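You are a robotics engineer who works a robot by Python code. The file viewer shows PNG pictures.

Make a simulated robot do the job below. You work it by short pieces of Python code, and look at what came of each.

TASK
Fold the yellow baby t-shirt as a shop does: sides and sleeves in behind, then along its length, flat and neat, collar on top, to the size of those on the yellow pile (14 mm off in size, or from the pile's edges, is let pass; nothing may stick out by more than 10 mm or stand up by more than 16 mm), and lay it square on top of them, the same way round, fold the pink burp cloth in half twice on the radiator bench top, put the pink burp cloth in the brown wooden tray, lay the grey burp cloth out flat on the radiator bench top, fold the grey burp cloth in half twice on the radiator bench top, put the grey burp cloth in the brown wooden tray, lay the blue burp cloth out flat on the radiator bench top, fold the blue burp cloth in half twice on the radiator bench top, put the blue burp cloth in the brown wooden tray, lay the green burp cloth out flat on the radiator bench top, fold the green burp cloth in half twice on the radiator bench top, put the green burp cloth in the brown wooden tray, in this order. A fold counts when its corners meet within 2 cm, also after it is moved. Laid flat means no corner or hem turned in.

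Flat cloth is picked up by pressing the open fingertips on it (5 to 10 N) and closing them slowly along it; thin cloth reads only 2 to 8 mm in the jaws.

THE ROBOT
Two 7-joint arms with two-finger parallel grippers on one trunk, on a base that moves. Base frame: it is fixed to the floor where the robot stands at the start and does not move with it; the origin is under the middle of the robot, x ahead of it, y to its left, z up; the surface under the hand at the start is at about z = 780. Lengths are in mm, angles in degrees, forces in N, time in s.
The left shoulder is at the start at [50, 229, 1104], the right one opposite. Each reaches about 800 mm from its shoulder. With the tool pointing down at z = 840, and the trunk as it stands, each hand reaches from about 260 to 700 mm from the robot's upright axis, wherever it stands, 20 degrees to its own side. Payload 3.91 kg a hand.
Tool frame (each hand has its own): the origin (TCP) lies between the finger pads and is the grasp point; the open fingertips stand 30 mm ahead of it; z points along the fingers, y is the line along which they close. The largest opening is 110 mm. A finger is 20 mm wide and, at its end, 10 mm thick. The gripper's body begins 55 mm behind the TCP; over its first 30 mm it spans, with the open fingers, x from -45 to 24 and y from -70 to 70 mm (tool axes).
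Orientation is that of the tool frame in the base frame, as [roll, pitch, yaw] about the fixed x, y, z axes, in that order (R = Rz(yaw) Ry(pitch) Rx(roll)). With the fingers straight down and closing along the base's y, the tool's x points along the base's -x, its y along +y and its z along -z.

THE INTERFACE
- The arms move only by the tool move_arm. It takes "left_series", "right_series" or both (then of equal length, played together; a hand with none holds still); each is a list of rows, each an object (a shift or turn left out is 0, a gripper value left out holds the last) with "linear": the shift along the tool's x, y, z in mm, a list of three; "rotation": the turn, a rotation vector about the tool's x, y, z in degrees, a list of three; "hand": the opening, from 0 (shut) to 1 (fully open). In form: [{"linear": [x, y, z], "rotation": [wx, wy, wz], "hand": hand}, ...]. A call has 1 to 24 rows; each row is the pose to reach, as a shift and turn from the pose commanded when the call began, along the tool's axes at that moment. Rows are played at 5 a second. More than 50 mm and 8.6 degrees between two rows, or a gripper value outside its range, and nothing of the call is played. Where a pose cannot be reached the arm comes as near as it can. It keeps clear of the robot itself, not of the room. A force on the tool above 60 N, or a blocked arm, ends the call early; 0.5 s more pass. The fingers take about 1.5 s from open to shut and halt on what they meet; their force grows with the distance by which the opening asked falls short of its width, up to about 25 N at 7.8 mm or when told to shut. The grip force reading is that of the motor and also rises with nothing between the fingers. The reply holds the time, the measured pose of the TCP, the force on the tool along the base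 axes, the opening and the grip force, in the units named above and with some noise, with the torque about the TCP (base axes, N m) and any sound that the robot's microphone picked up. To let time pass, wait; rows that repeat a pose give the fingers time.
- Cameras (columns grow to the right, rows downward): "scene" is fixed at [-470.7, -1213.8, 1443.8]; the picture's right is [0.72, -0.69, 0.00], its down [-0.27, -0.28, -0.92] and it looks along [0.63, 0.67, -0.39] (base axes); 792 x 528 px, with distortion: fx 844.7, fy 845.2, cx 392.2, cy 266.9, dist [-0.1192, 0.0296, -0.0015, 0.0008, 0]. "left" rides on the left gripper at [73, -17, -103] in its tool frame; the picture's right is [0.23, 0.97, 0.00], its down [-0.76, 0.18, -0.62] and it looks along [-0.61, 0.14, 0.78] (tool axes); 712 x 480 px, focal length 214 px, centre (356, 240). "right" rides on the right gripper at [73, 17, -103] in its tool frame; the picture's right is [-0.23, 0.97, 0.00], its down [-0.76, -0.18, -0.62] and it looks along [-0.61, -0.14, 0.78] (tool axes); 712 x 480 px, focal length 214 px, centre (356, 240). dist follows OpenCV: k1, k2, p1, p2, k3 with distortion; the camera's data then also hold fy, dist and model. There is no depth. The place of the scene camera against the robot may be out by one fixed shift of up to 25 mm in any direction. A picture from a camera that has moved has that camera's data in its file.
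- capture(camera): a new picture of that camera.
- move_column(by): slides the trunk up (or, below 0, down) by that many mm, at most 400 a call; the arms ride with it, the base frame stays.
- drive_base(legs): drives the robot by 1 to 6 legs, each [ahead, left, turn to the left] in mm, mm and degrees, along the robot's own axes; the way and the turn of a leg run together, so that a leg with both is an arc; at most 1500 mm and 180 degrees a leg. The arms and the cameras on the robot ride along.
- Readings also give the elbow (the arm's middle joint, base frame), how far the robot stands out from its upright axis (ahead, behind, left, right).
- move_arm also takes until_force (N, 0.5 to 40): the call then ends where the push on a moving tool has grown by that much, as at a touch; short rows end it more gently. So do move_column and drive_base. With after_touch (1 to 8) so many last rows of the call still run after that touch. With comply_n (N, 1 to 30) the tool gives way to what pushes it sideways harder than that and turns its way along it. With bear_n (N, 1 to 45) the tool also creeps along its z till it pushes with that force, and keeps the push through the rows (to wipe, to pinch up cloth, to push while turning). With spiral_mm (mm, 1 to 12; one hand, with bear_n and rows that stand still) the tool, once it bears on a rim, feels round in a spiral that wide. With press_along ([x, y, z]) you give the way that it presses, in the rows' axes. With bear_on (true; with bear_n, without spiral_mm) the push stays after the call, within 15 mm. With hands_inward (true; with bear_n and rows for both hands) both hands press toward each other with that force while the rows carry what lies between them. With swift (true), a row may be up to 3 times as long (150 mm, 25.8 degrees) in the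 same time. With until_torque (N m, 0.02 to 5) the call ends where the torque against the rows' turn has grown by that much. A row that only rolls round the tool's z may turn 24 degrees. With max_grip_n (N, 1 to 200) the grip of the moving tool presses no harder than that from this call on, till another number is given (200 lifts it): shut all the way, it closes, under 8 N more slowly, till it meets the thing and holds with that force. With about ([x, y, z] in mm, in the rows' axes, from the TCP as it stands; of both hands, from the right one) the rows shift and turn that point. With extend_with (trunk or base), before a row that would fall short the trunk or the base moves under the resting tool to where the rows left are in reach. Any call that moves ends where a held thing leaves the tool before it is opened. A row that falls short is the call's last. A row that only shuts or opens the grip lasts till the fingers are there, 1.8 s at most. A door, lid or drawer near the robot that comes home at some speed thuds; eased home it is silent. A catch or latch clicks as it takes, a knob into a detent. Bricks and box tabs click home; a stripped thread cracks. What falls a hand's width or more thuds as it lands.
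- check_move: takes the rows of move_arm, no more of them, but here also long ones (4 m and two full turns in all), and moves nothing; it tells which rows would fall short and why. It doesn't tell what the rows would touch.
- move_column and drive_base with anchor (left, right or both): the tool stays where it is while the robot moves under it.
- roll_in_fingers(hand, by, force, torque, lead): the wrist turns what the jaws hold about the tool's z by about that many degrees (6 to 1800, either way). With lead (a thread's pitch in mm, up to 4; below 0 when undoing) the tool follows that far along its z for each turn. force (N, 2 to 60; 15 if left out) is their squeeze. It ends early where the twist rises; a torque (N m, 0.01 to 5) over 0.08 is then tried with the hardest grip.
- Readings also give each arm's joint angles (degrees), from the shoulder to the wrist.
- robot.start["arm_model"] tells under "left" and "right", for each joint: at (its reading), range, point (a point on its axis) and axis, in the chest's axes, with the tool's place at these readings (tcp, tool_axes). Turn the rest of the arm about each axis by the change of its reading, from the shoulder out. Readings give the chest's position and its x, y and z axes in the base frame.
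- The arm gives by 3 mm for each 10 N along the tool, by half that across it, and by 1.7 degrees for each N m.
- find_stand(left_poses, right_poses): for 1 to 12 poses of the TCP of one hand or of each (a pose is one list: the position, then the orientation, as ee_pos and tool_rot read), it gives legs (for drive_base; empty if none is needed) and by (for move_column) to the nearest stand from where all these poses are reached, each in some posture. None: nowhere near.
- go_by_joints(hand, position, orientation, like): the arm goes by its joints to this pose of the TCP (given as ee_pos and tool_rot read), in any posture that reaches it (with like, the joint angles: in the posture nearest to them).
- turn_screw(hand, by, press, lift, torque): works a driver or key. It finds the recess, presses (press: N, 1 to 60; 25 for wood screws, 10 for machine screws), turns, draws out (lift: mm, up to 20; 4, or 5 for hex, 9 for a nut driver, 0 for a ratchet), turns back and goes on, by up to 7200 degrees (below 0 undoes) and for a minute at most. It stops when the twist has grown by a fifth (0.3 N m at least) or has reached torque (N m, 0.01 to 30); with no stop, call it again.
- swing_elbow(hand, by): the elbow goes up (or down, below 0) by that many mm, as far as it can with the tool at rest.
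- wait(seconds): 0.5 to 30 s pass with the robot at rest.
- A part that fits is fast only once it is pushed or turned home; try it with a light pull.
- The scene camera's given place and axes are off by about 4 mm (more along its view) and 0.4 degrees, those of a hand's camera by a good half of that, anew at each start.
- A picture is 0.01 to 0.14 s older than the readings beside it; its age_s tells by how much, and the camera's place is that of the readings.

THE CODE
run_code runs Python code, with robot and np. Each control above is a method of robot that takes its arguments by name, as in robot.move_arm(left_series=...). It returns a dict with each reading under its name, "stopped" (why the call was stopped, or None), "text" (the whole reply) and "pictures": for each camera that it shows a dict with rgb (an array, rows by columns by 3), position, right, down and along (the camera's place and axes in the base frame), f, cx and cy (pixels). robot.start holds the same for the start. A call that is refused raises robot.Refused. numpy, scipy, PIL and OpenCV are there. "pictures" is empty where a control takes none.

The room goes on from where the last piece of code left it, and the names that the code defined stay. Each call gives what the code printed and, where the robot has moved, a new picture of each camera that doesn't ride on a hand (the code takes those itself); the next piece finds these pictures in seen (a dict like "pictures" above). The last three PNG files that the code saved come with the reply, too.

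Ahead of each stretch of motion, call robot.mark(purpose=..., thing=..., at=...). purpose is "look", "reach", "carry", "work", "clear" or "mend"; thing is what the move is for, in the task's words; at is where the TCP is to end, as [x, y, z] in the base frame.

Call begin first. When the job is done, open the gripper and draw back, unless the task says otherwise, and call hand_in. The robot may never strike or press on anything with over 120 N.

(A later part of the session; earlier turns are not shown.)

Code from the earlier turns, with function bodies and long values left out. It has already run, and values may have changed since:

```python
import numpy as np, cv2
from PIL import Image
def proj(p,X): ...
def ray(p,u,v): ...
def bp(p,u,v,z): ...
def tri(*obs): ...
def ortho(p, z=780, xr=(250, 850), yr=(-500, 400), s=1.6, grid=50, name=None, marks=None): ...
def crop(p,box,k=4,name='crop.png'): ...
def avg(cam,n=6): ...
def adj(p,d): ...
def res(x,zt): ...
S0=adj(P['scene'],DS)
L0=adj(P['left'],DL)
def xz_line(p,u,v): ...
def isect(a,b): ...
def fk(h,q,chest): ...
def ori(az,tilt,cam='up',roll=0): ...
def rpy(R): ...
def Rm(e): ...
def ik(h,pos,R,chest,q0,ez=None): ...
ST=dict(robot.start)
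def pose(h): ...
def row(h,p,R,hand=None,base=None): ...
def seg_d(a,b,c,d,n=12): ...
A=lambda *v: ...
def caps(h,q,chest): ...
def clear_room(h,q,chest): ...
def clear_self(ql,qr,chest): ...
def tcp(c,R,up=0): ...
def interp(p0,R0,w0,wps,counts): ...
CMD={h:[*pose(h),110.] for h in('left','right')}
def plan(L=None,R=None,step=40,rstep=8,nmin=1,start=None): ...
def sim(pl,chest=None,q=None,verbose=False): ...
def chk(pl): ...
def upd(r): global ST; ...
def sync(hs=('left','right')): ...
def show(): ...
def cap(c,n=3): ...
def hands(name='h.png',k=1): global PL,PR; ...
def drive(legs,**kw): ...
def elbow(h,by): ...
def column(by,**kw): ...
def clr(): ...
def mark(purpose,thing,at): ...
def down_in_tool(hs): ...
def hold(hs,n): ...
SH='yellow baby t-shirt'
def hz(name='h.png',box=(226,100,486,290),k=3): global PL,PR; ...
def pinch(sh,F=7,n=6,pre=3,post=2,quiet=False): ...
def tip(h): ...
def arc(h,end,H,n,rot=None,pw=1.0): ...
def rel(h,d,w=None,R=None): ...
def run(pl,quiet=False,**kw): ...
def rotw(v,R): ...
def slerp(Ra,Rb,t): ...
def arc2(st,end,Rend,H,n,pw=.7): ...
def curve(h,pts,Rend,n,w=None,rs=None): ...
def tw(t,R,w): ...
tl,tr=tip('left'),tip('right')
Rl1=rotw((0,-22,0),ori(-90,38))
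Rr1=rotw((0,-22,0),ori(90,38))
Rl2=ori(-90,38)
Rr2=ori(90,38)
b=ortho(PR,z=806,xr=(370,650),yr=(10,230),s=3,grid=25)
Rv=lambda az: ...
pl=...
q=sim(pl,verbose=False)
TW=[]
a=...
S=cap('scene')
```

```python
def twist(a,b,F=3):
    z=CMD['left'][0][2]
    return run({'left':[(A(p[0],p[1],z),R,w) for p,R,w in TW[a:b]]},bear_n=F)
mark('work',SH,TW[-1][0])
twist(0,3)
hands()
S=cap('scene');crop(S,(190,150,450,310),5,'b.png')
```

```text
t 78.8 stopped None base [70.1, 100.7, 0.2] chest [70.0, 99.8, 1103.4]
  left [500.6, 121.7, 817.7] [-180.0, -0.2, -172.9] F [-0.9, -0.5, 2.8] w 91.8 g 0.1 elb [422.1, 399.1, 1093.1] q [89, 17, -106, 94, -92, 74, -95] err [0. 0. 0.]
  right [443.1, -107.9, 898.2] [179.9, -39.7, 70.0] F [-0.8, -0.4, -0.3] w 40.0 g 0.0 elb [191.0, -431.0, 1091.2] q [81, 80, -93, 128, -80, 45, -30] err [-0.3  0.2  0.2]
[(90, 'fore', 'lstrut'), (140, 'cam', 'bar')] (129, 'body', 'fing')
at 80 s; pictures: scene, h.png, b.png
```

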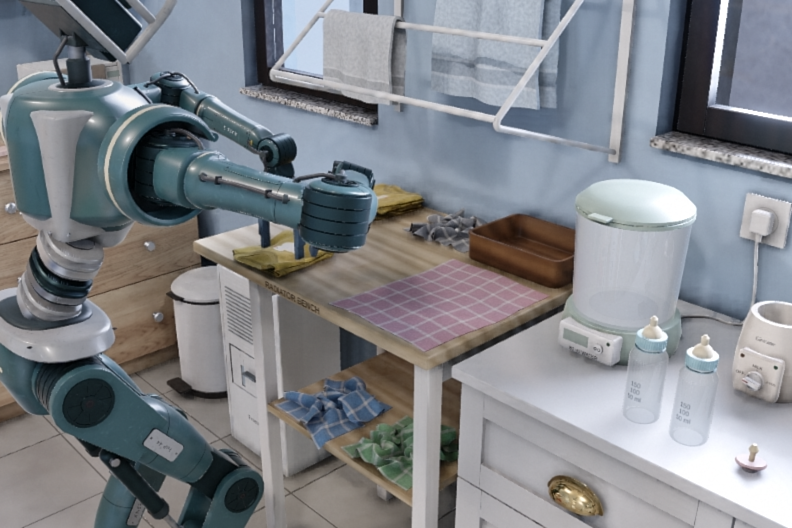

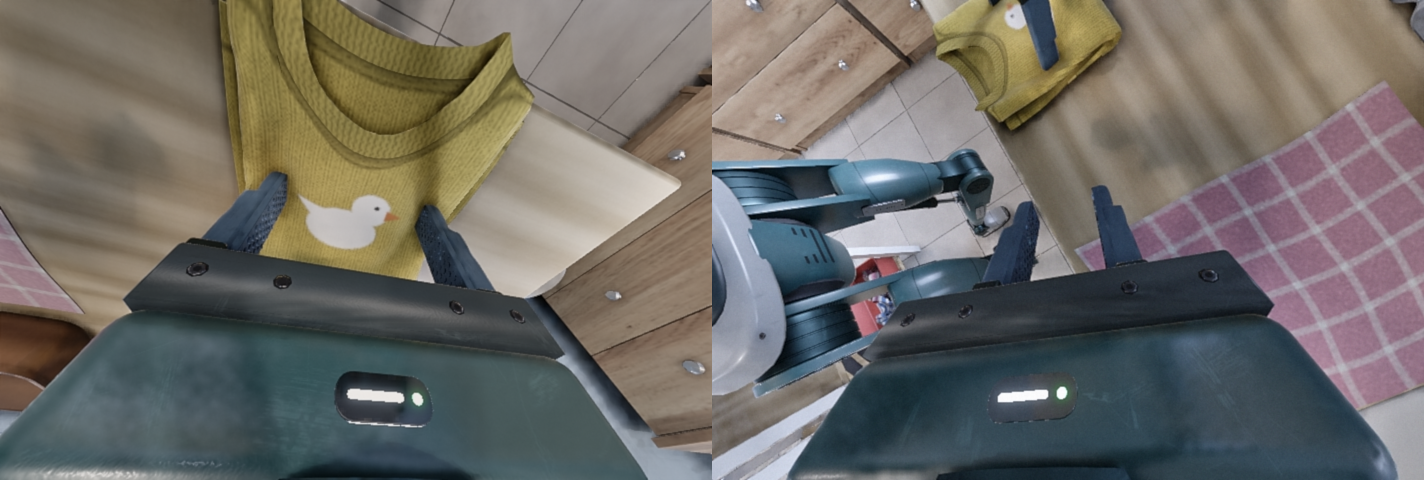

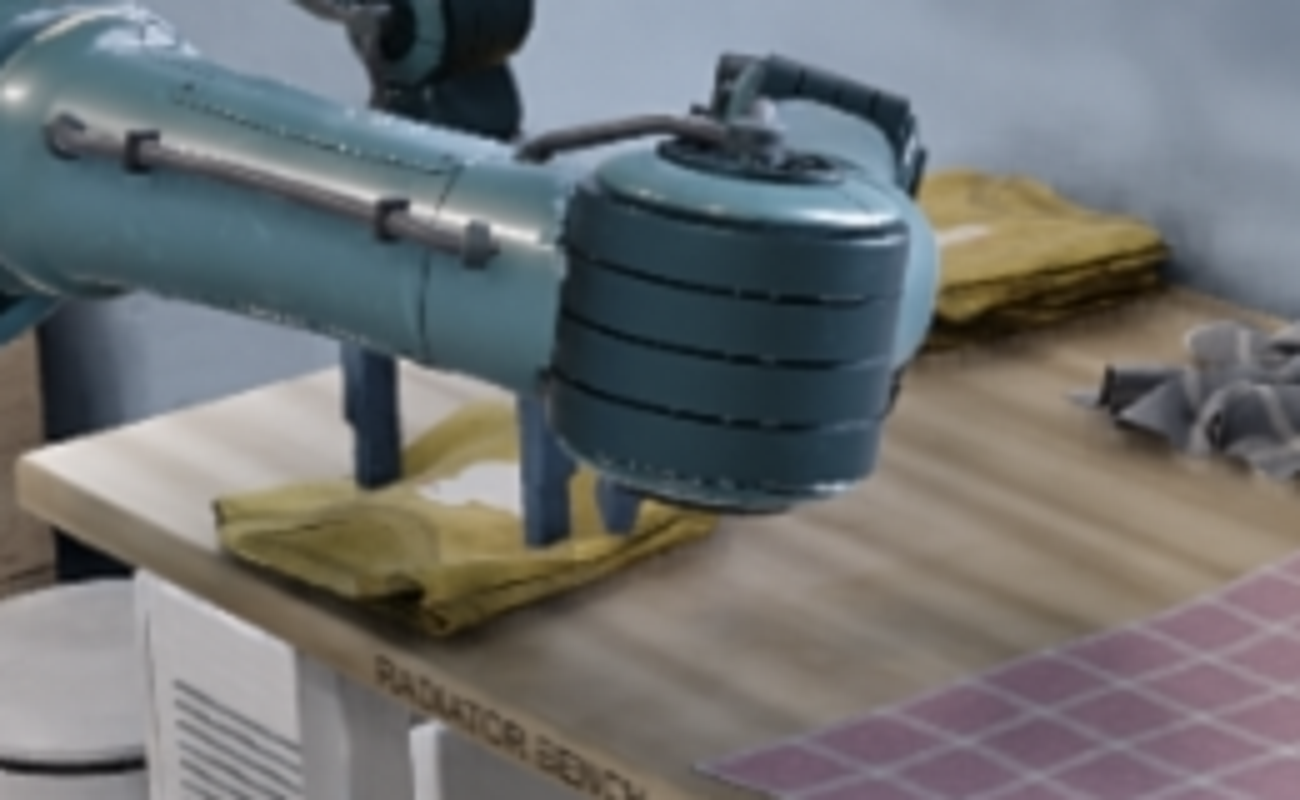

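```python
TW=[(p+A(0,6*max(0,i-2)/23,0),R,w) for i,(p,R,w) in enumerate(TW)]
twist(3,26)
hands()
S=cap('scene');crop(S,(190,150,450,310),5,'b.png')
```

```text
t 88.7 stopped None base [70.1, 100.7, 0.2] chest [70.0, 99.9, 1103.4]
  left [599.9, 212.7, 816.9] [180.0, -0.3, 0.4] F [0.0, -0.4, 2.7] w 91.8 g 0.0 elb [411.0, 435.0, 1081.0] q [86, 24, -103, 77, -90, 76, 54] err [0. 0. 0.]
  right [443.1, -107.9, 898.2] [179.9, -39.7, 70.0] F [-0.8, -0.4, -0.3] w 40.0 g 0.1 elb [191.0, -431.0, 1091.2] q [81, 80, -93, 128, -80, 45, -30] err [-0.3  0.2  0.2]
[(54, 'fore', 'lstrut'), (140, 'cam', 'bar')] (241, 'body', 'fing')
at 90 s; pictures: scene, h.png, b.png
```

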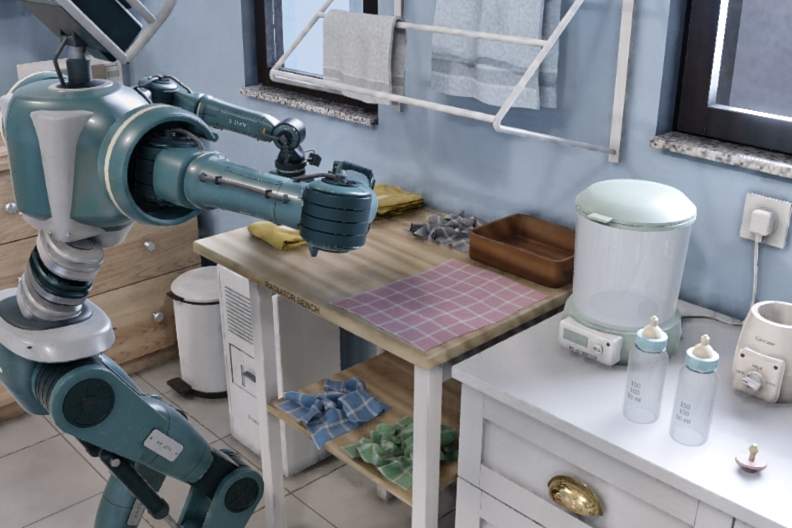

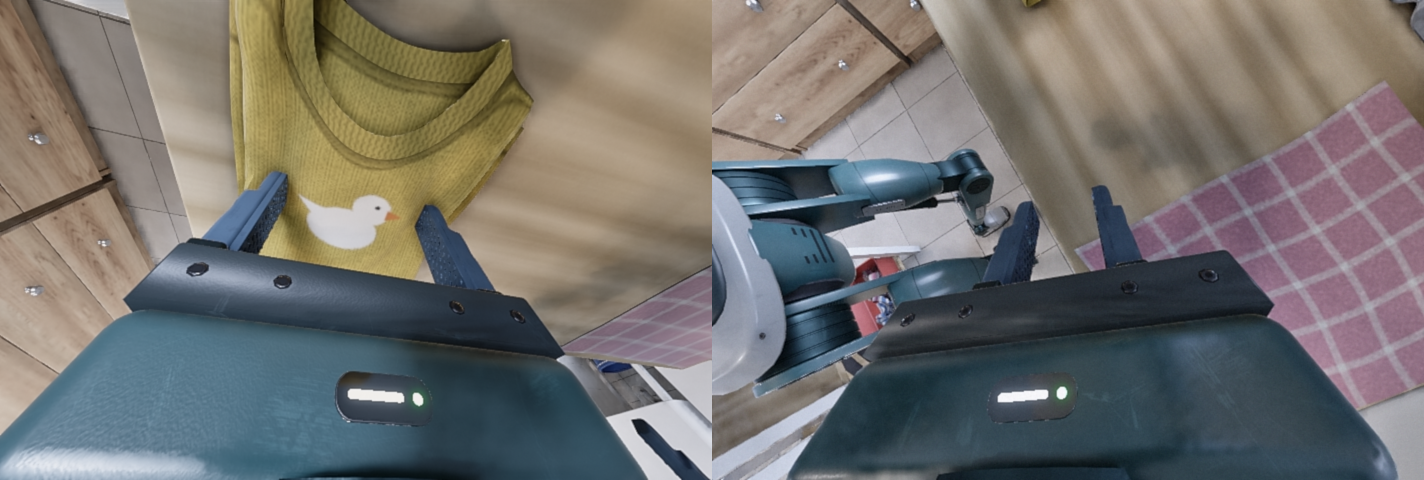

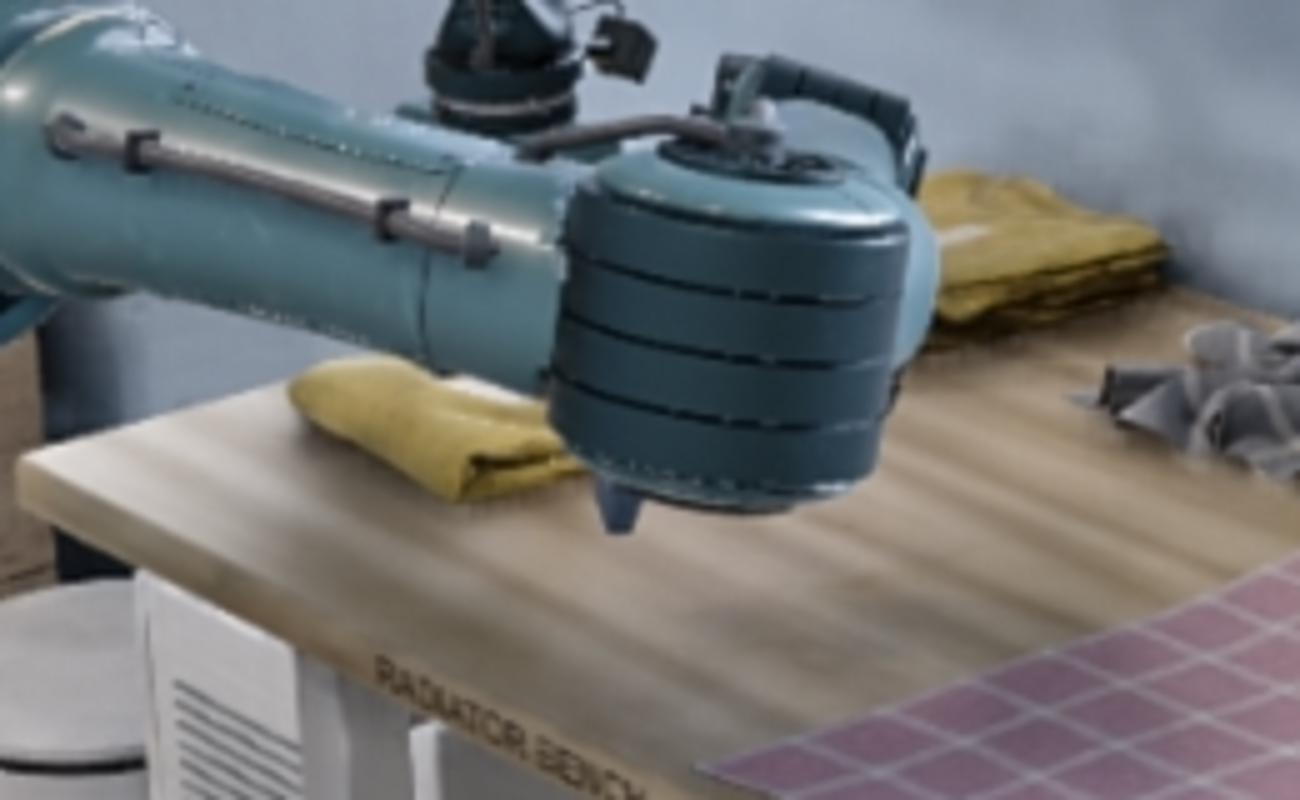

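```python
def azv(az): return A(np.cos(np.radians(az)),np.sin(np.radians(az)),0)
def ori2(az,tilt,phi): return rotw(azv(az)*phi,ori(az,tilt))
Rl=ori2(-22,38,-9);Rr=ori2(22,38,9)
D=A(80,90,0)
pl=plan(L=[tw((600,213,815),ori(0,6),88),(tcp((645,272),Rl,60)-D,Rl,42)],R=[tw((470,-50,870),ori(55,40),42),(tcp((645,152),Rr,65)-D,Rr,42)],step=30)
q=sim(pl);chk(pl)
ch=np.array(ST['chest position'])+D
st={h:[pl[h][-1][0]+D,pl[h][-1][1],42] for h in pl}
Rl2=rotw((0,-15,0),Rl);Rr2=rotw((0,-15,0),Rr)
p2=plan(L=[(tcp((640,256),Rl,5),Rl,0),tw((720,256,865),Rl2,0),tw((915,256,865),Rl2,0),tw((905,256,830),Rl2,0)],R=[(tcp((640,168),Rr,10),Rr,0),tw((720,168,872),Rr2,0),tw((915,168,872),Rr2,0),tw((905,168,838),Rr2,0)],start=st)
sim(p2,ch,q,verbose=True)
chk({h:pl[h]+[(a-D,b,c) for a,b,c in p2[h]] for h in pl})
```

```text
sim 8 rows {'left': (37, 'fore', 'lstrut', 1), 'lefterr': 0, 'right': (109, 'cam', 'bar', 6), 'righterr': 0, 'self': (38, 'body', 'body', 7)}
check: every row is in reach
0 left [  82.   42. -103.  115. -136.   50.   72.] [ 439.  613. 1066.] (115, 'wrist', 'lstrut', 0)
0 right [  70.   35.  -88.  113. -139.   61.   67.] [ 449. -202. 1014.] (95, 'wrist', 'bar', 0)
4 left [  82.   40. -100.  109. -149.   47.   73.] [ 449.  601. 1067.] (76, 'cam', 'lstrut', 4)
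4 right [  72.   33.  -87.  106. -150.   56.   66.] [ 460. -189. 1023.] (74, 'wrist', 'bar', 4)
8 left [  86.   22. -103.   64. -117.   28.   41.] [ 494.  515. 1076.] (43, 'cam', 'lstrut', 8)
8 right [  78.   16.  -86.   61. -126.   37.   37.] [ 497. -106. 1040.] (54, 'fore', 'bar', 8)
10 left [  79.   15.  -98.   48. -107.   24.   24.] [ 499.  479. 1044.] (63, 'cam', 'lstrut', 10)
10 right [  74.    9.  -84.   45. -119.   31.   24.] [ 499.  -67. 1022.] (67, 'elbow', 'bar', 10)
sim 11 rows {'left': (36, 'cam', 'lstrut', 9), 'lefterr': 0, 'right': (51, 'elbow', 'bar', 9), 'righterr': 0, 'self': (6, 'body', 'body', 1)}
check: every row is in reach
at 91 s; pictures: scene
```

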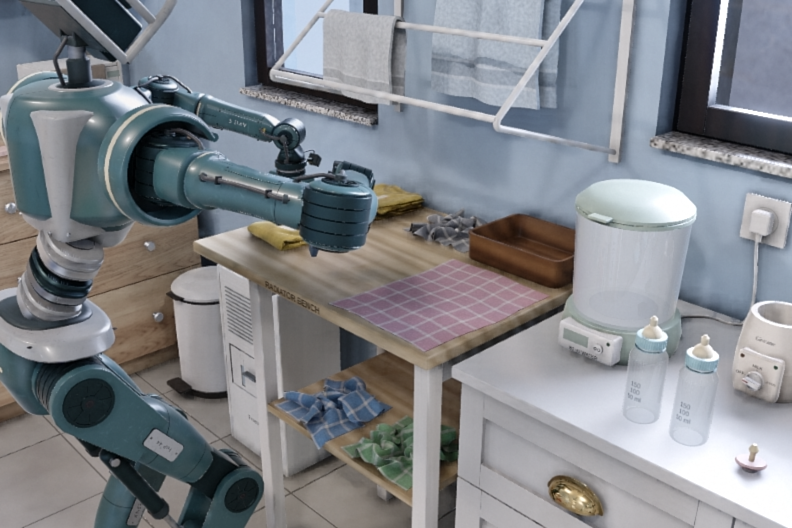

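```python
print('dresser',bp(S0,100,385,0).round(),bp(L0,1230/2,148/2,0).round(),bp(L0,1040/2,495/2,0).round())
Rl=ori2(-26,38,-9);Rr=ori2(26,38,9)
pl=plan(L=[tw((600,213,815),ori(0,6),88),(tcp((643,272),Rl,60)-D,Rl,42)],R=[tw((470,-50,870),ori(55,40),42),(tcp((643,152),Rr,65)-D,Rr,42)],step=30)
mark('reach',SH,tcp((643,272),Rl,60))
run(pl,quiet=True)
drive([[80,90,0]]);clr()
hands()
a=ortho(PL,z=797,xr=(490,730),yr=(100,330),s=3.2,grid=25)
b=ortho(PR,z=804,xr=(490,730),yr=(100,330),s=3.2,grid=25)
Image.fromarray(np.hstack([a,b])).save('a.png');print(PL['position'],PR['position'],tip('left'),tip('right'))
S=cap('scene');crop(S,(190,150,450,310),5,'b.png')
```

```text
dresser [ 490. 1195.    0.] [  84. 1217.    0.] [1069. 1519.    0.]
t 97.4 stopped stopped in leg 1: the robot was blocked (the scanner: something stands in the base's way); the commanded pose is now the measured one base [129.7, 165.7, 0.1] chest [126.7, 163.8, 1102.5]
  left [610.9, 254.6, 868.2] [168.7, -37.2, -19.2] F [-0.4, 0.0, -0.1] w 41.8 g 0.1 elb [408.9, 598.8, 1086.0] q [87, 45, -103, 116, -128, 48, 63] err [0. 0. 0.]
  right [610.1, 115.9, 873.2] [-169.1, -37.3, 19.0] F [-0.4, -0.8, -0.2] w 43.0 g 0.1 elb [424.0, -241.0, 1038.0] q [75, 38, -88, 114, -131, 59, 62] err [0. 0. 0.]
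[(94, 'wrist', 'lstrut'), (78, 'wrist', 'bar')] (49, 'body', 'body')
[622.7 290.  990.1] [621.1  81.9 995.4] [625.76381605 243.19925131 844.76733259] [625.13217977 127.07573212 849.76633654]
at 97 s; pictures: scene, h.png, a.png, b.png
```

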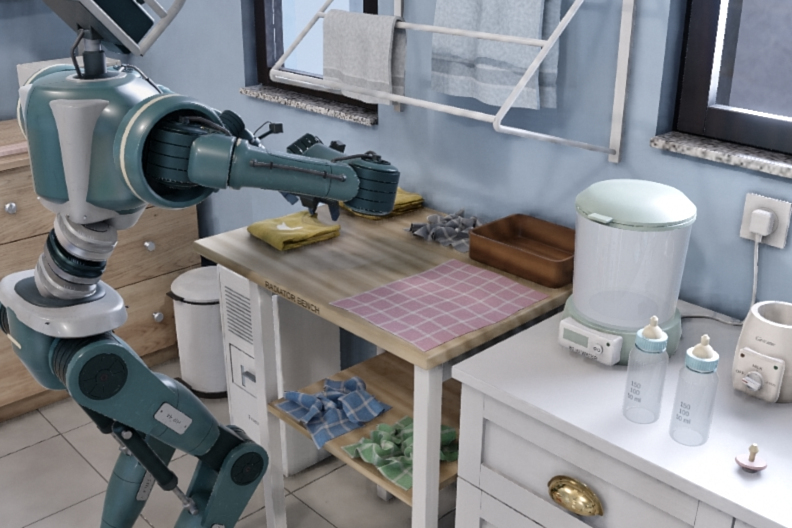

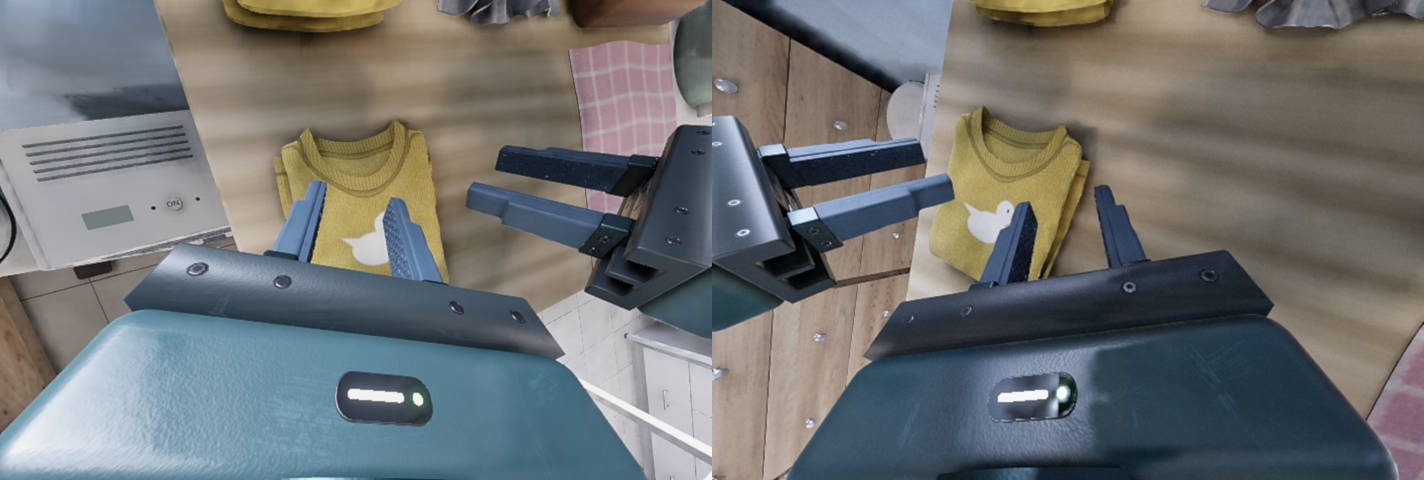

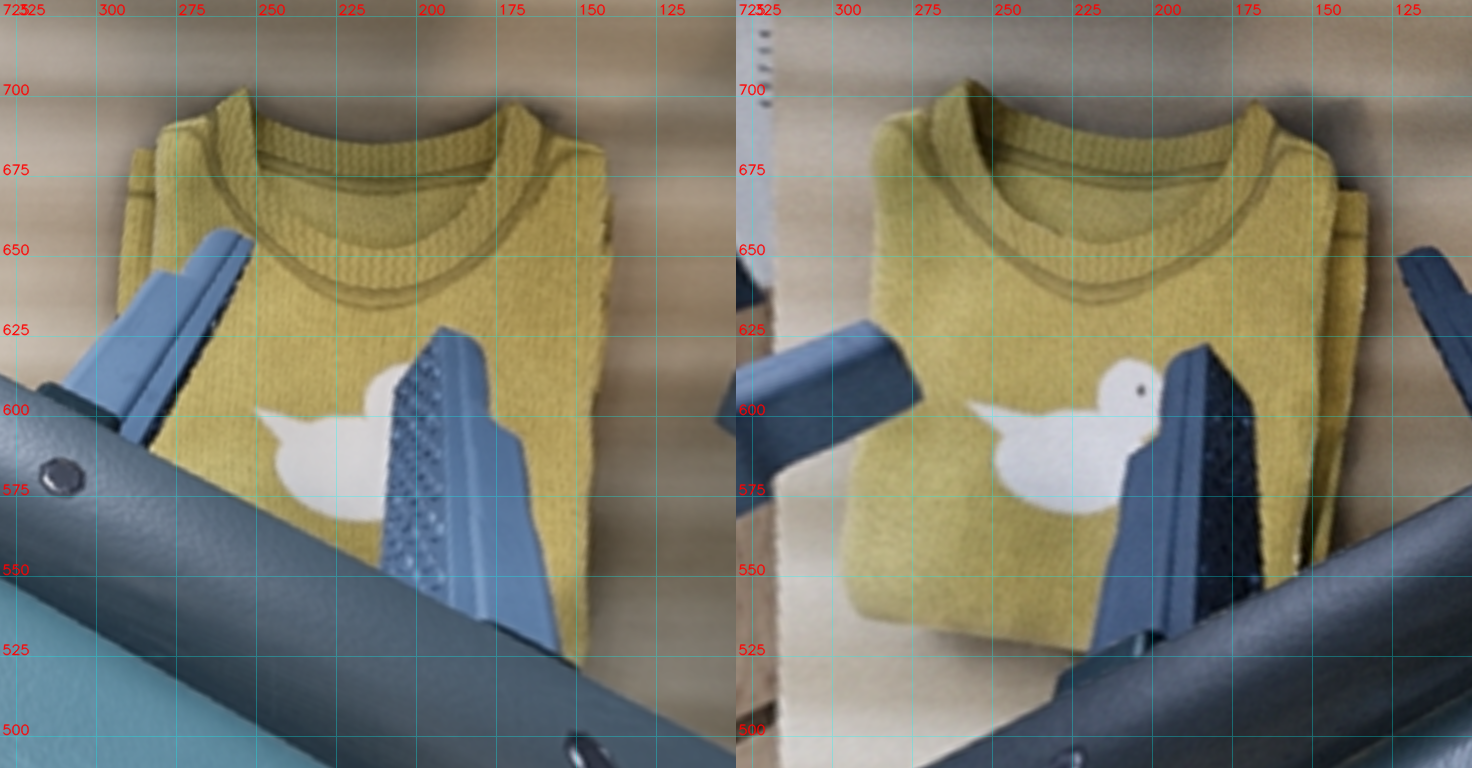

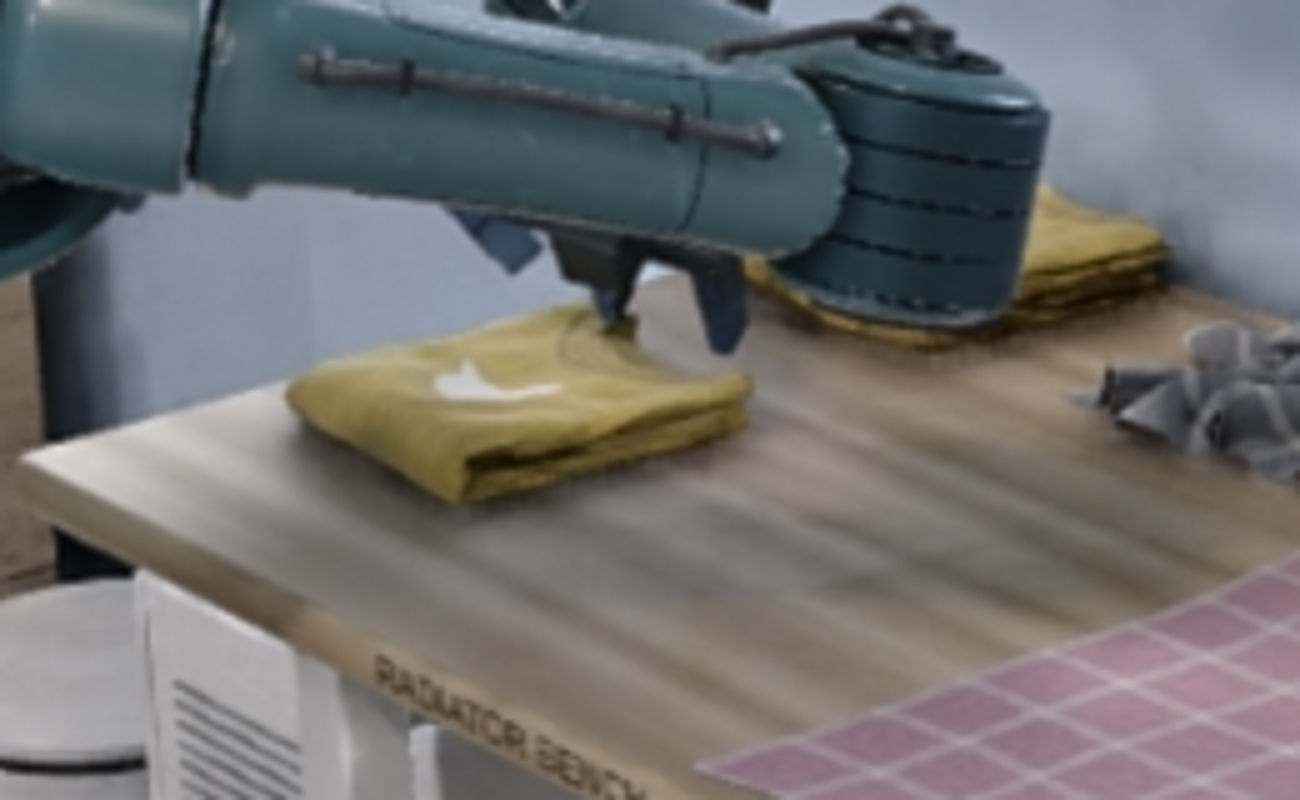

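```python
ul=A(np.sin(np.radians(26)),np.cos(np.radians(26)),0);ur=ul*[1,-1,1]
Rl2=rotw((0,-18,0),Rl);Rr2=rotw((0,-18,0),Rr)
pl=plan(L=[(tcp((645,278),Rl,36),Rl,44),(tcp((645,278),Rl,9),Rl,44)],R=[(tcp((641,153),Rr,42),Rr,44),(tcp((641,153),Rr,15),Rr,44)],step=16)
p2=plan(L=[tw((720,256,865),Rl2,0),tw((903,256,865),Rl2,0),tw((895,256,830),Rl2,0)],R=[tw((720,168,872),Rr2,0),tw((903,168,872),Rr2,0),tw((895,168,838),Rr2,0)],start={h:pl[h][-1] for h in pl})
al={h:pl[h]+p2[h] for h in pl};sim(al);chk(al)
mark('reach',SH,pl['left'][-1][0])
run(pl,quiet=True)
run(hold(('left','right'),4),bear_n=5,press_along=down_in_tool(('left','right')))
print(tip('left'),tip('right'))
hands()
S=cap('scene');crop(S,(190,150,450,310),5,'b.png')
```

```text
sim 14 rows {'left': (40, 'cam', 'lstrut', 12), 'lefterr': 0, 'right': (58, 'fore', 'bar', 11), 'righterr': 0, 'self': (21, 'body', 'body', 7)}
check: every row is in reach
  reply: ['stops so far: 1']
  reply: ['stops so far: 1']
t 100.1 stopped None base [129.7, 165.6, 0.1] chest [126.5, 163.8, 1102.6]
  left [635.4, 287.0, 810.0] [168.7, -37.2, -19.2] F [0.2, 0.4, 1.1] w 44.8 g 0.0 elb [399.9, 603.9, 1059.0] q [80, 46, -105, 107, -130, 39, 57] err [0. 0. 0.]
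  right [631.8, 144.9, 817.7] [-168.8, -37.8, 19.3] F [0.1, -1.0, 2.2] w 43.0 g 0.0 elb [435.1, -208.2, 1004.0] q [69, 31, -90, 104, -138, 54, 61] err [0. 0. 0.]
[(149, 'wrist', 'lstrut'), (122, 'wrist', 'bar')] (52, 'body', 'body')
[650.26381605 275.59925131 786.56733259] [646.89744864 156.36105499 794.44680101]
at 101 s; pictures: scene, h.png, b.png
```

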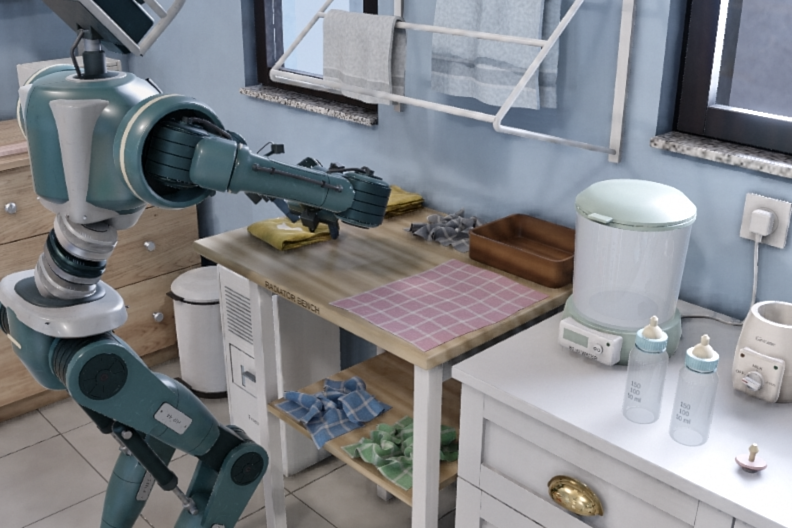

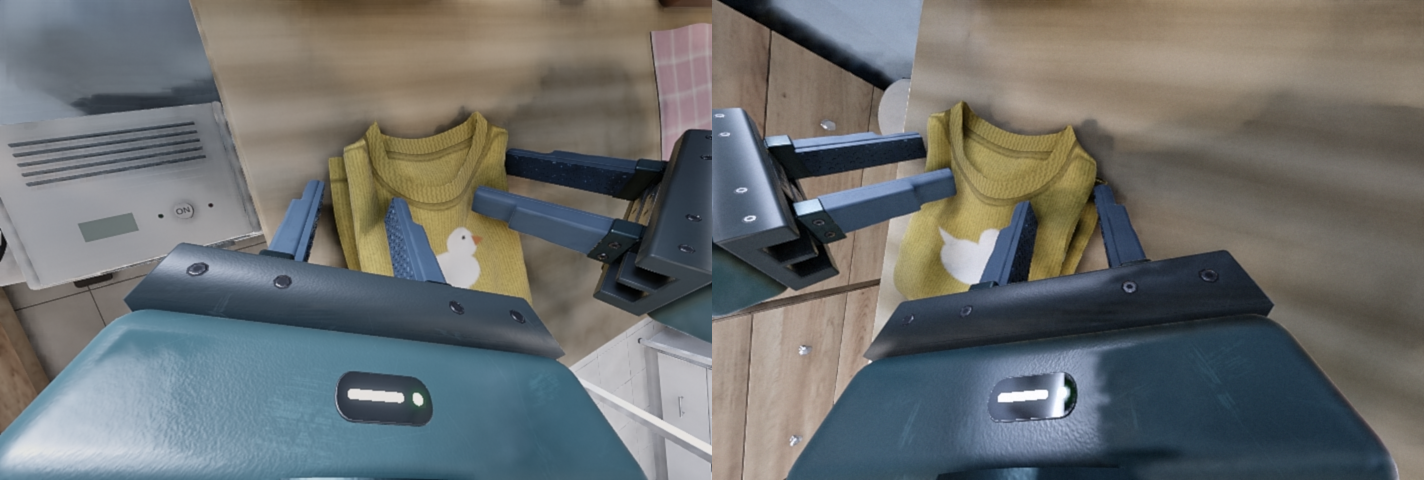

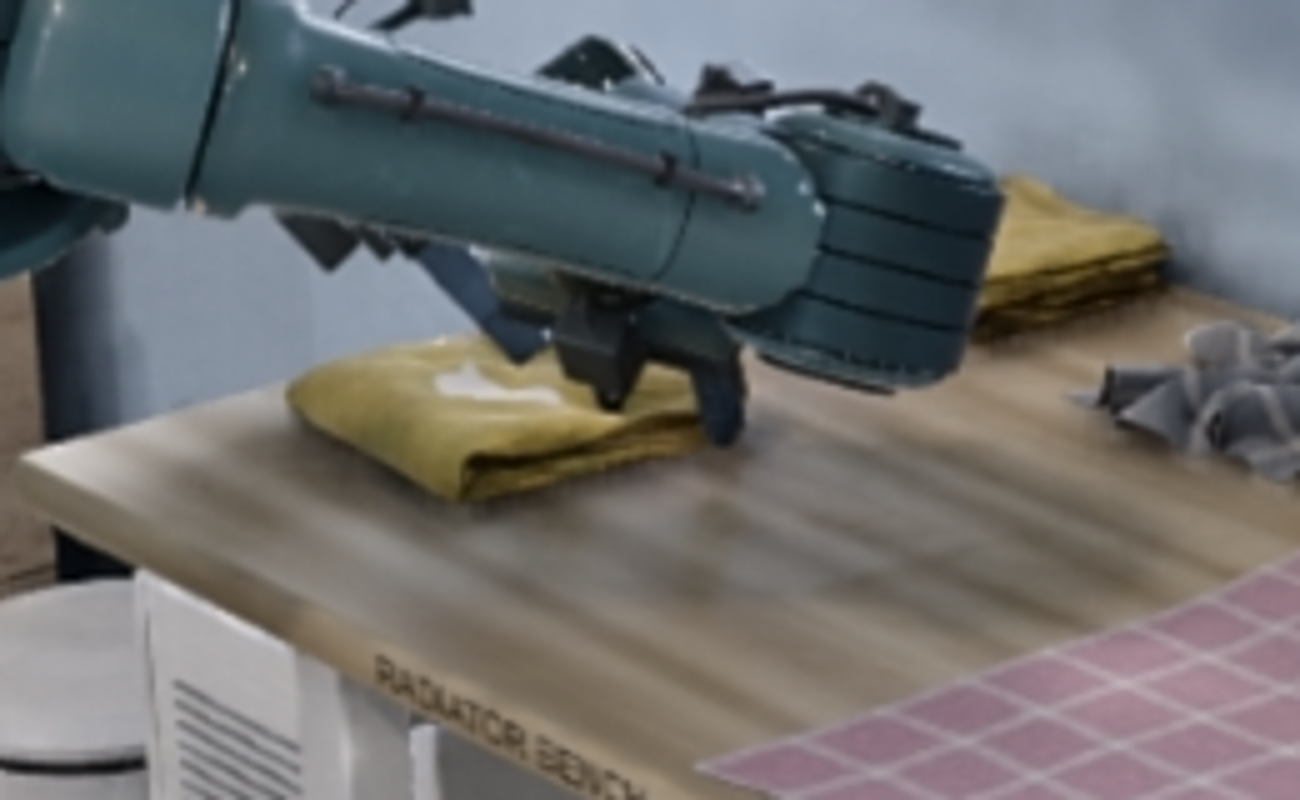

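```python
yl=CMD['left'][1][:,1];yr=CMD['right'][1][:,1]
yl=yl*np.sign(-yl[1]);yr=yr*np.sign(yr[1]);print(yl,yr)
mark('work',SH,CMD['left'][0]+yl*19)
r=pinch({'left':yl*19,'right':yr*19},F=6,n=8,pre=2)
hz(box=(226,60,526,290),k=3)
S=cap('scene');crop(S,(190,150,450,310),5,'b.png')
```

```text
[-0.43437065 -0.88710885  0.15607697] [-0.43657704  0.88647946  0.15347525]
  reply: ['stops so far: 1']
t 108.9 stopped None base [129.7, 165.7, 0.1] chest [126.0, 163.8, 1102.5]
  left [627.4, 268.7, 810.9] [168.8, -37.6, -19.2] F [-0.5, 1.3, 6.3] w 6.0 g 9.9 elb [405.1, 596.8, 1051.1] q [78, 45, -103, 109, -134, 42, 61] err [0. 0. 0.]
  right [623.1, 161.9, 818.8] [-168.7, -37.6, 18.9] F [0.5, -1.7, 5.8] w 4.0 g 24.6 elb [439.0, -195.0, 999.0] q [68, 28, -90, 104, -139, 56, 64] err [0. 0. 0.]
[(142, 'wrist', 'lstrut'), (124, 'wrist', 'bar')] (16, 'body', 'body')
left contact z 782.7
right contact z 790.6
at 109 s; pictures: scene, h.png, b.png
```

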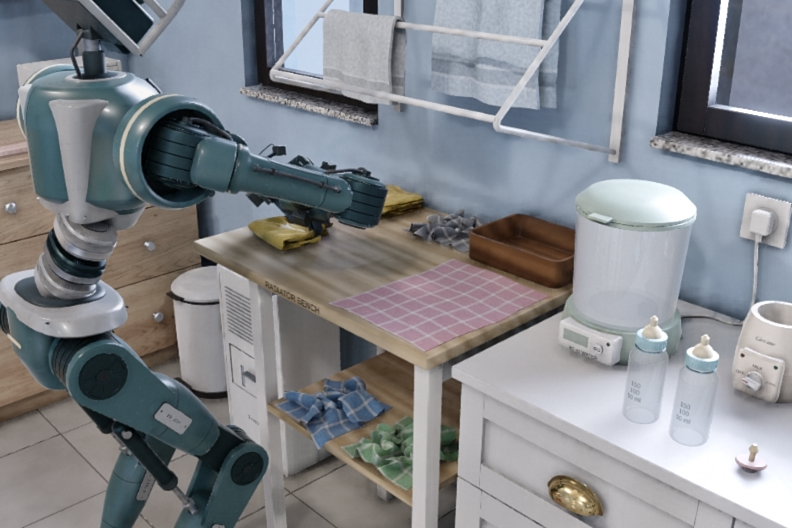

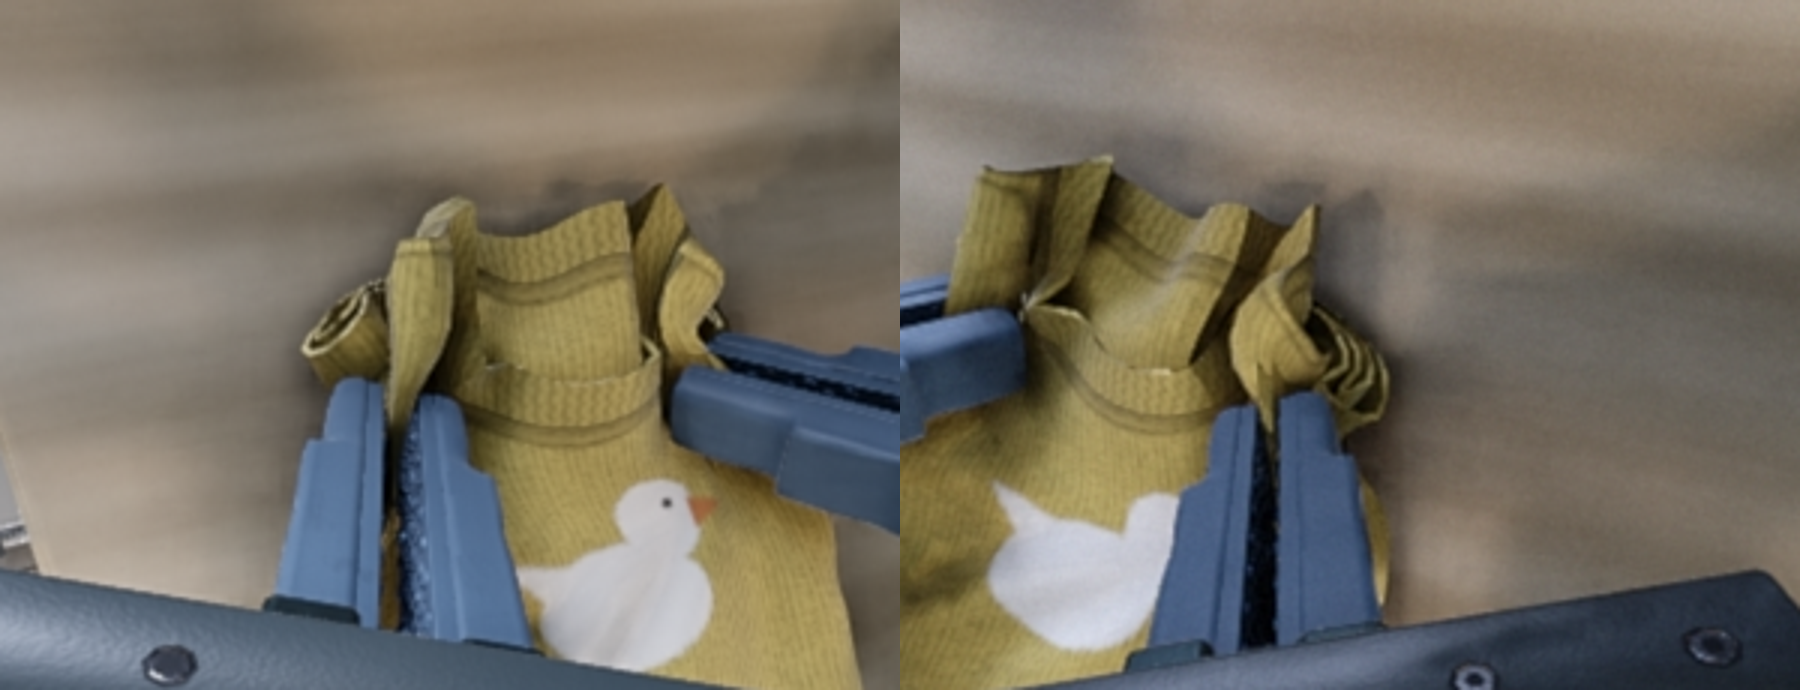

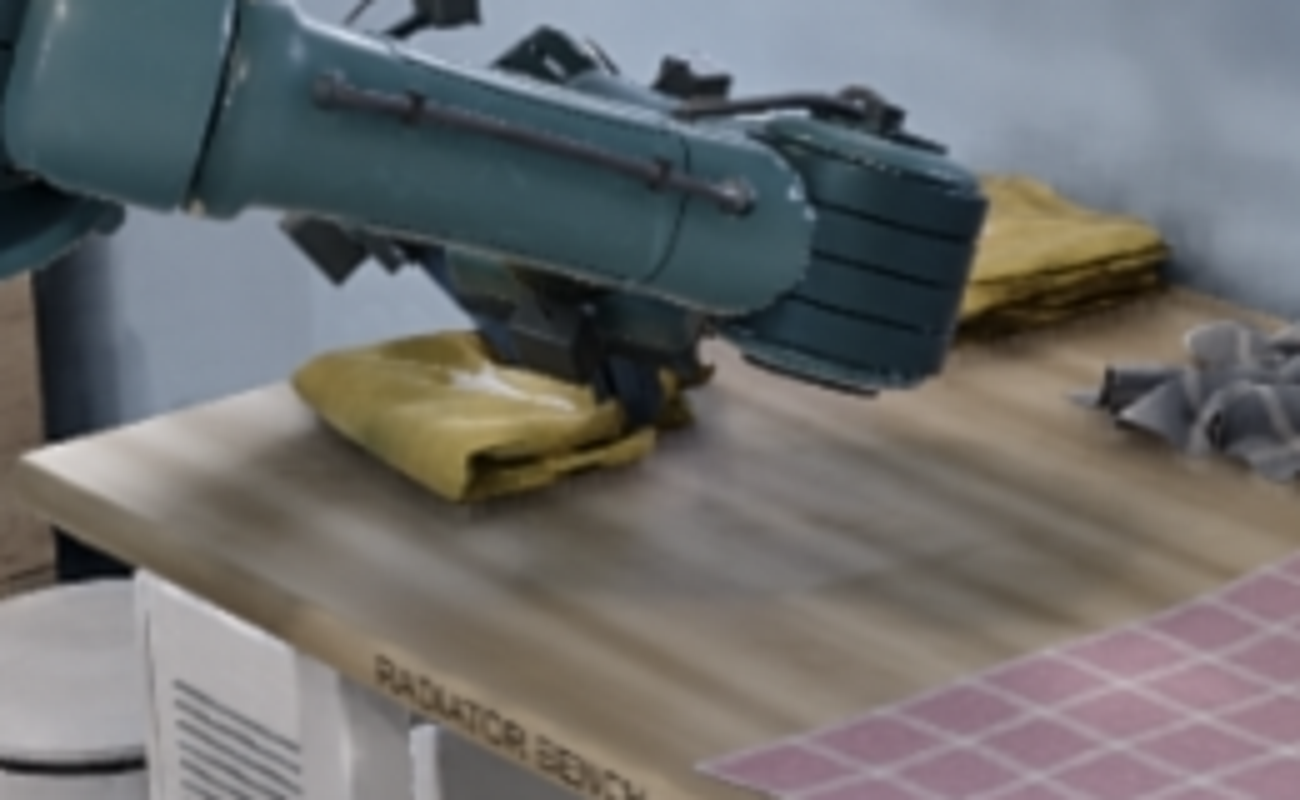

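```python
tl,tr=tip('left'),tip('right');print(tl,tr)
CL=curve('left',[tl+[14,0,26],tl+[55,0,60],tl+[120,0,76],tl+[190,0,76],tl+[255,0,70]],Rl2,16,rs=lambda t:min(1,t*2.2))
CR=curve('right',[tr+[14,0,26],tr+[55,0,60],tr+[120,0,76],tr+[190,0,76],tr+[255,0,70]],Rr2,16,rs=lambda t:min(1,t*2.2))
sim({'left':CL,'right':CR});chk({'left':CL,'right':CR})
mark('carry',SH,CL[-1][0])
run({'left':CL[:4],'right':CR[:4]})
hz(box=(200,60,526,290),k=2)
S=cap('scene');crop(S,(190,150,450,310),5,'b.png')
```

```text
[642.44067126 257.29204233 787.58398169] [638.17766581 173.27561512 795.49207486]
sim 16 rows {'left': (47, 'cam', 'lstrut', 15), 'lefterr': 0, 'right': (61, 'fore', 'bar', 13), 'righterr': 0, 'self': (17, 'body', 'body', 0)}
check: every row is in reach
  reply: ['stops so far: 1']
t 110.5 stopped None base [129.7, 165.6, 0.1] chest [126.5, 164.0, 1102.8]
  left [668.1, 268.8, 859.3] [173.3, -46.7, -22.2] F [-0.3, -0.3, -0.4] w 5.2 g 25.1 elb [408.0, 596.0, 1063.0] q [81, 44, -100, 108, -139, 41, 61] err [0. 0. 0.]
  right [664.4, 162.4, 867.8] [-173.2, -46.7, 22.4] F [-0.6, -0.6, -0.2] w 4.0 g 25.9 elb [445.1, -194.1, 1014.9] q [72, 28, -87, 102, -144, 56, 61] err [0. 0. 0.]
[(101, 'cam', 'lstrut'), (89, 'wrist', 'bar')] (18, 'body', 'body')
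at 111 s; pictures: scene, h.png, b.png
```

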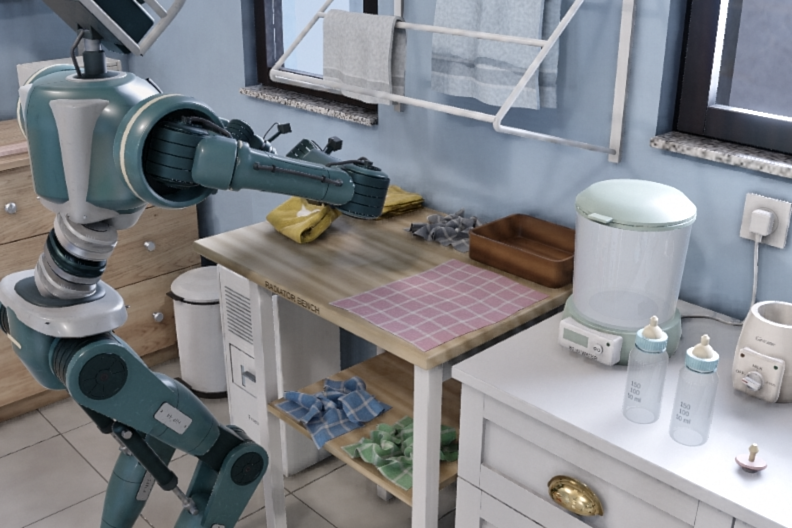

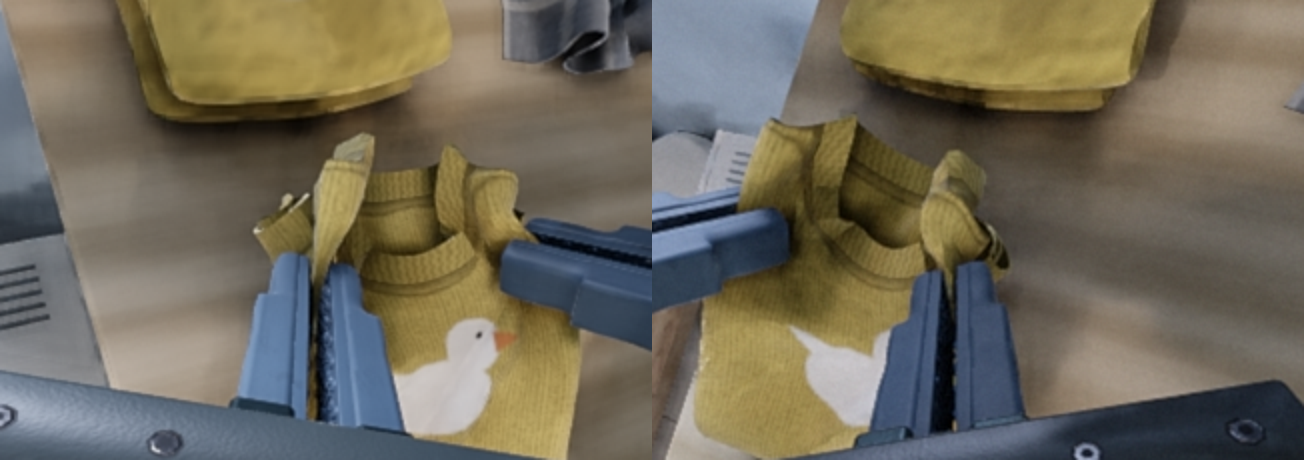

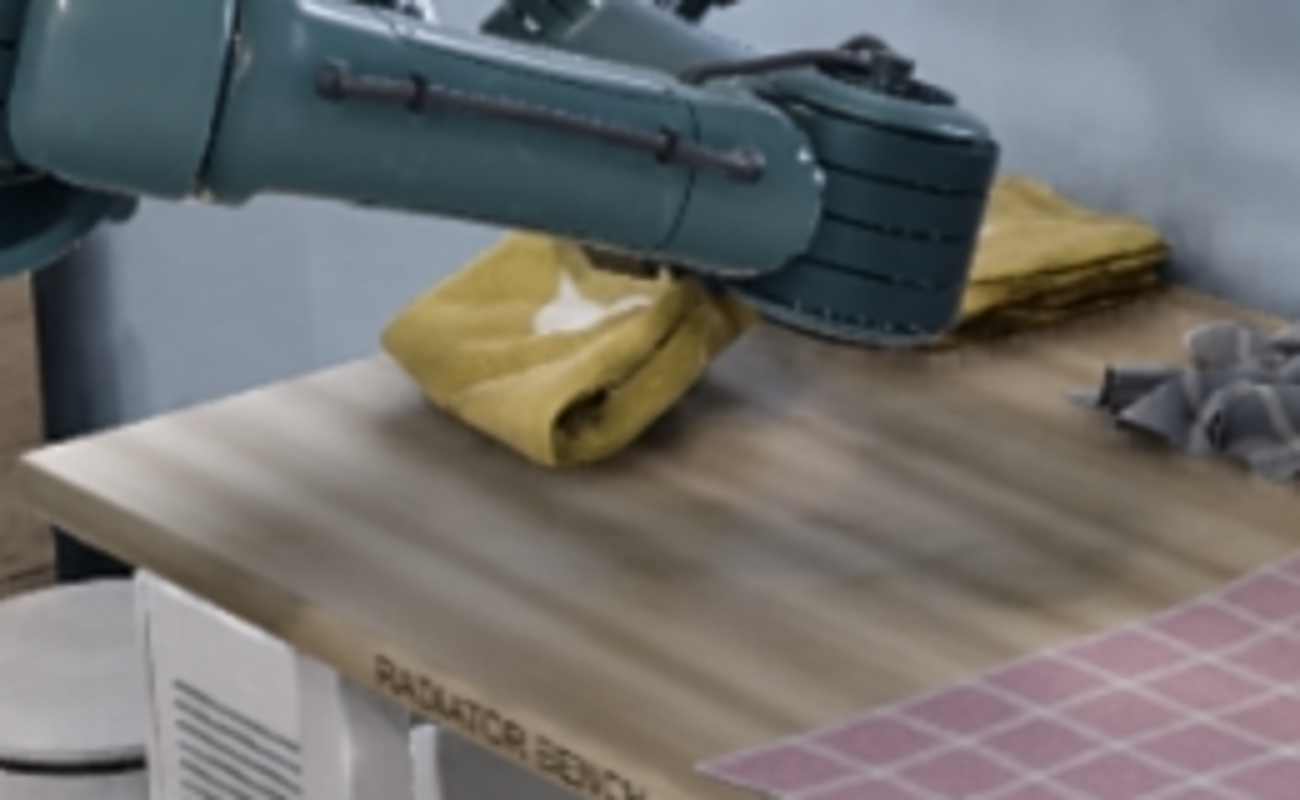

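```python
CL=[(p+A(0,min(3,max(0,i-3)),0),R,w) for i,(p,R,w) in enumerate(CL)];CR=[(p-A(0,min(3,max(0,i-3)),0),R,w) for i,(p,R,w) in enumerate(CR)]
run({'left':CL[4:],'right':CR[4:]})
hands()
S=cap('scene');crop(S,(270,130,470,260),6,'b.png')
a=ortho(PL,z=815,xr=(750,990),yr=(100,330),s=3.2,grid=25)
b=ortho(PR,z=823,xr=(750,990),yr=(100,330),s=3.2,grid=25)
Image.fromarray(np.hstack([a,b])).save('a.png');print(PL['position'],PR['position'],tip('left'),tip('right'))
```

```text
reply: ['stops so far: 1']
t 113.6 stopped None base [129.7, 165.7, 0.1] chest [126.5, 163.6, 1104.9]
  left [875.9, 271.7, 874.2] [178.6, -54.0, -26.3] F [-0.4, -1.0, 0.0] w 5.2 g 25.3 elb [475.0, 465.0, 1059.8] q [82, 17, -101, 45, -87, 21, 2] err [-0.1 -0.  -1. ]
  right [871.4, 158.4, 882.3] [-178.4, -54.1, 26.0] F [-0.4, -0.4, 0.4] w 4.0 g 25.0 elb [480.0, -66.9, 1040.0] q [78, 4, -87, 38, -111, 28, 15] err [-0.3 -0.5 -0.8]
[(49, 'cam', 'lstrut'), (60, 'fore', 'bar')] (23, 'body', 'body')
[849.  307.1 993.3] [ 844.1  123.2 1001.7] [897.44067126 260.29204233 857.58398169] [893.17766581 170.27561512 865.49207486]
at 114 s; pictures: scene, h.png, b.png, a.png
```

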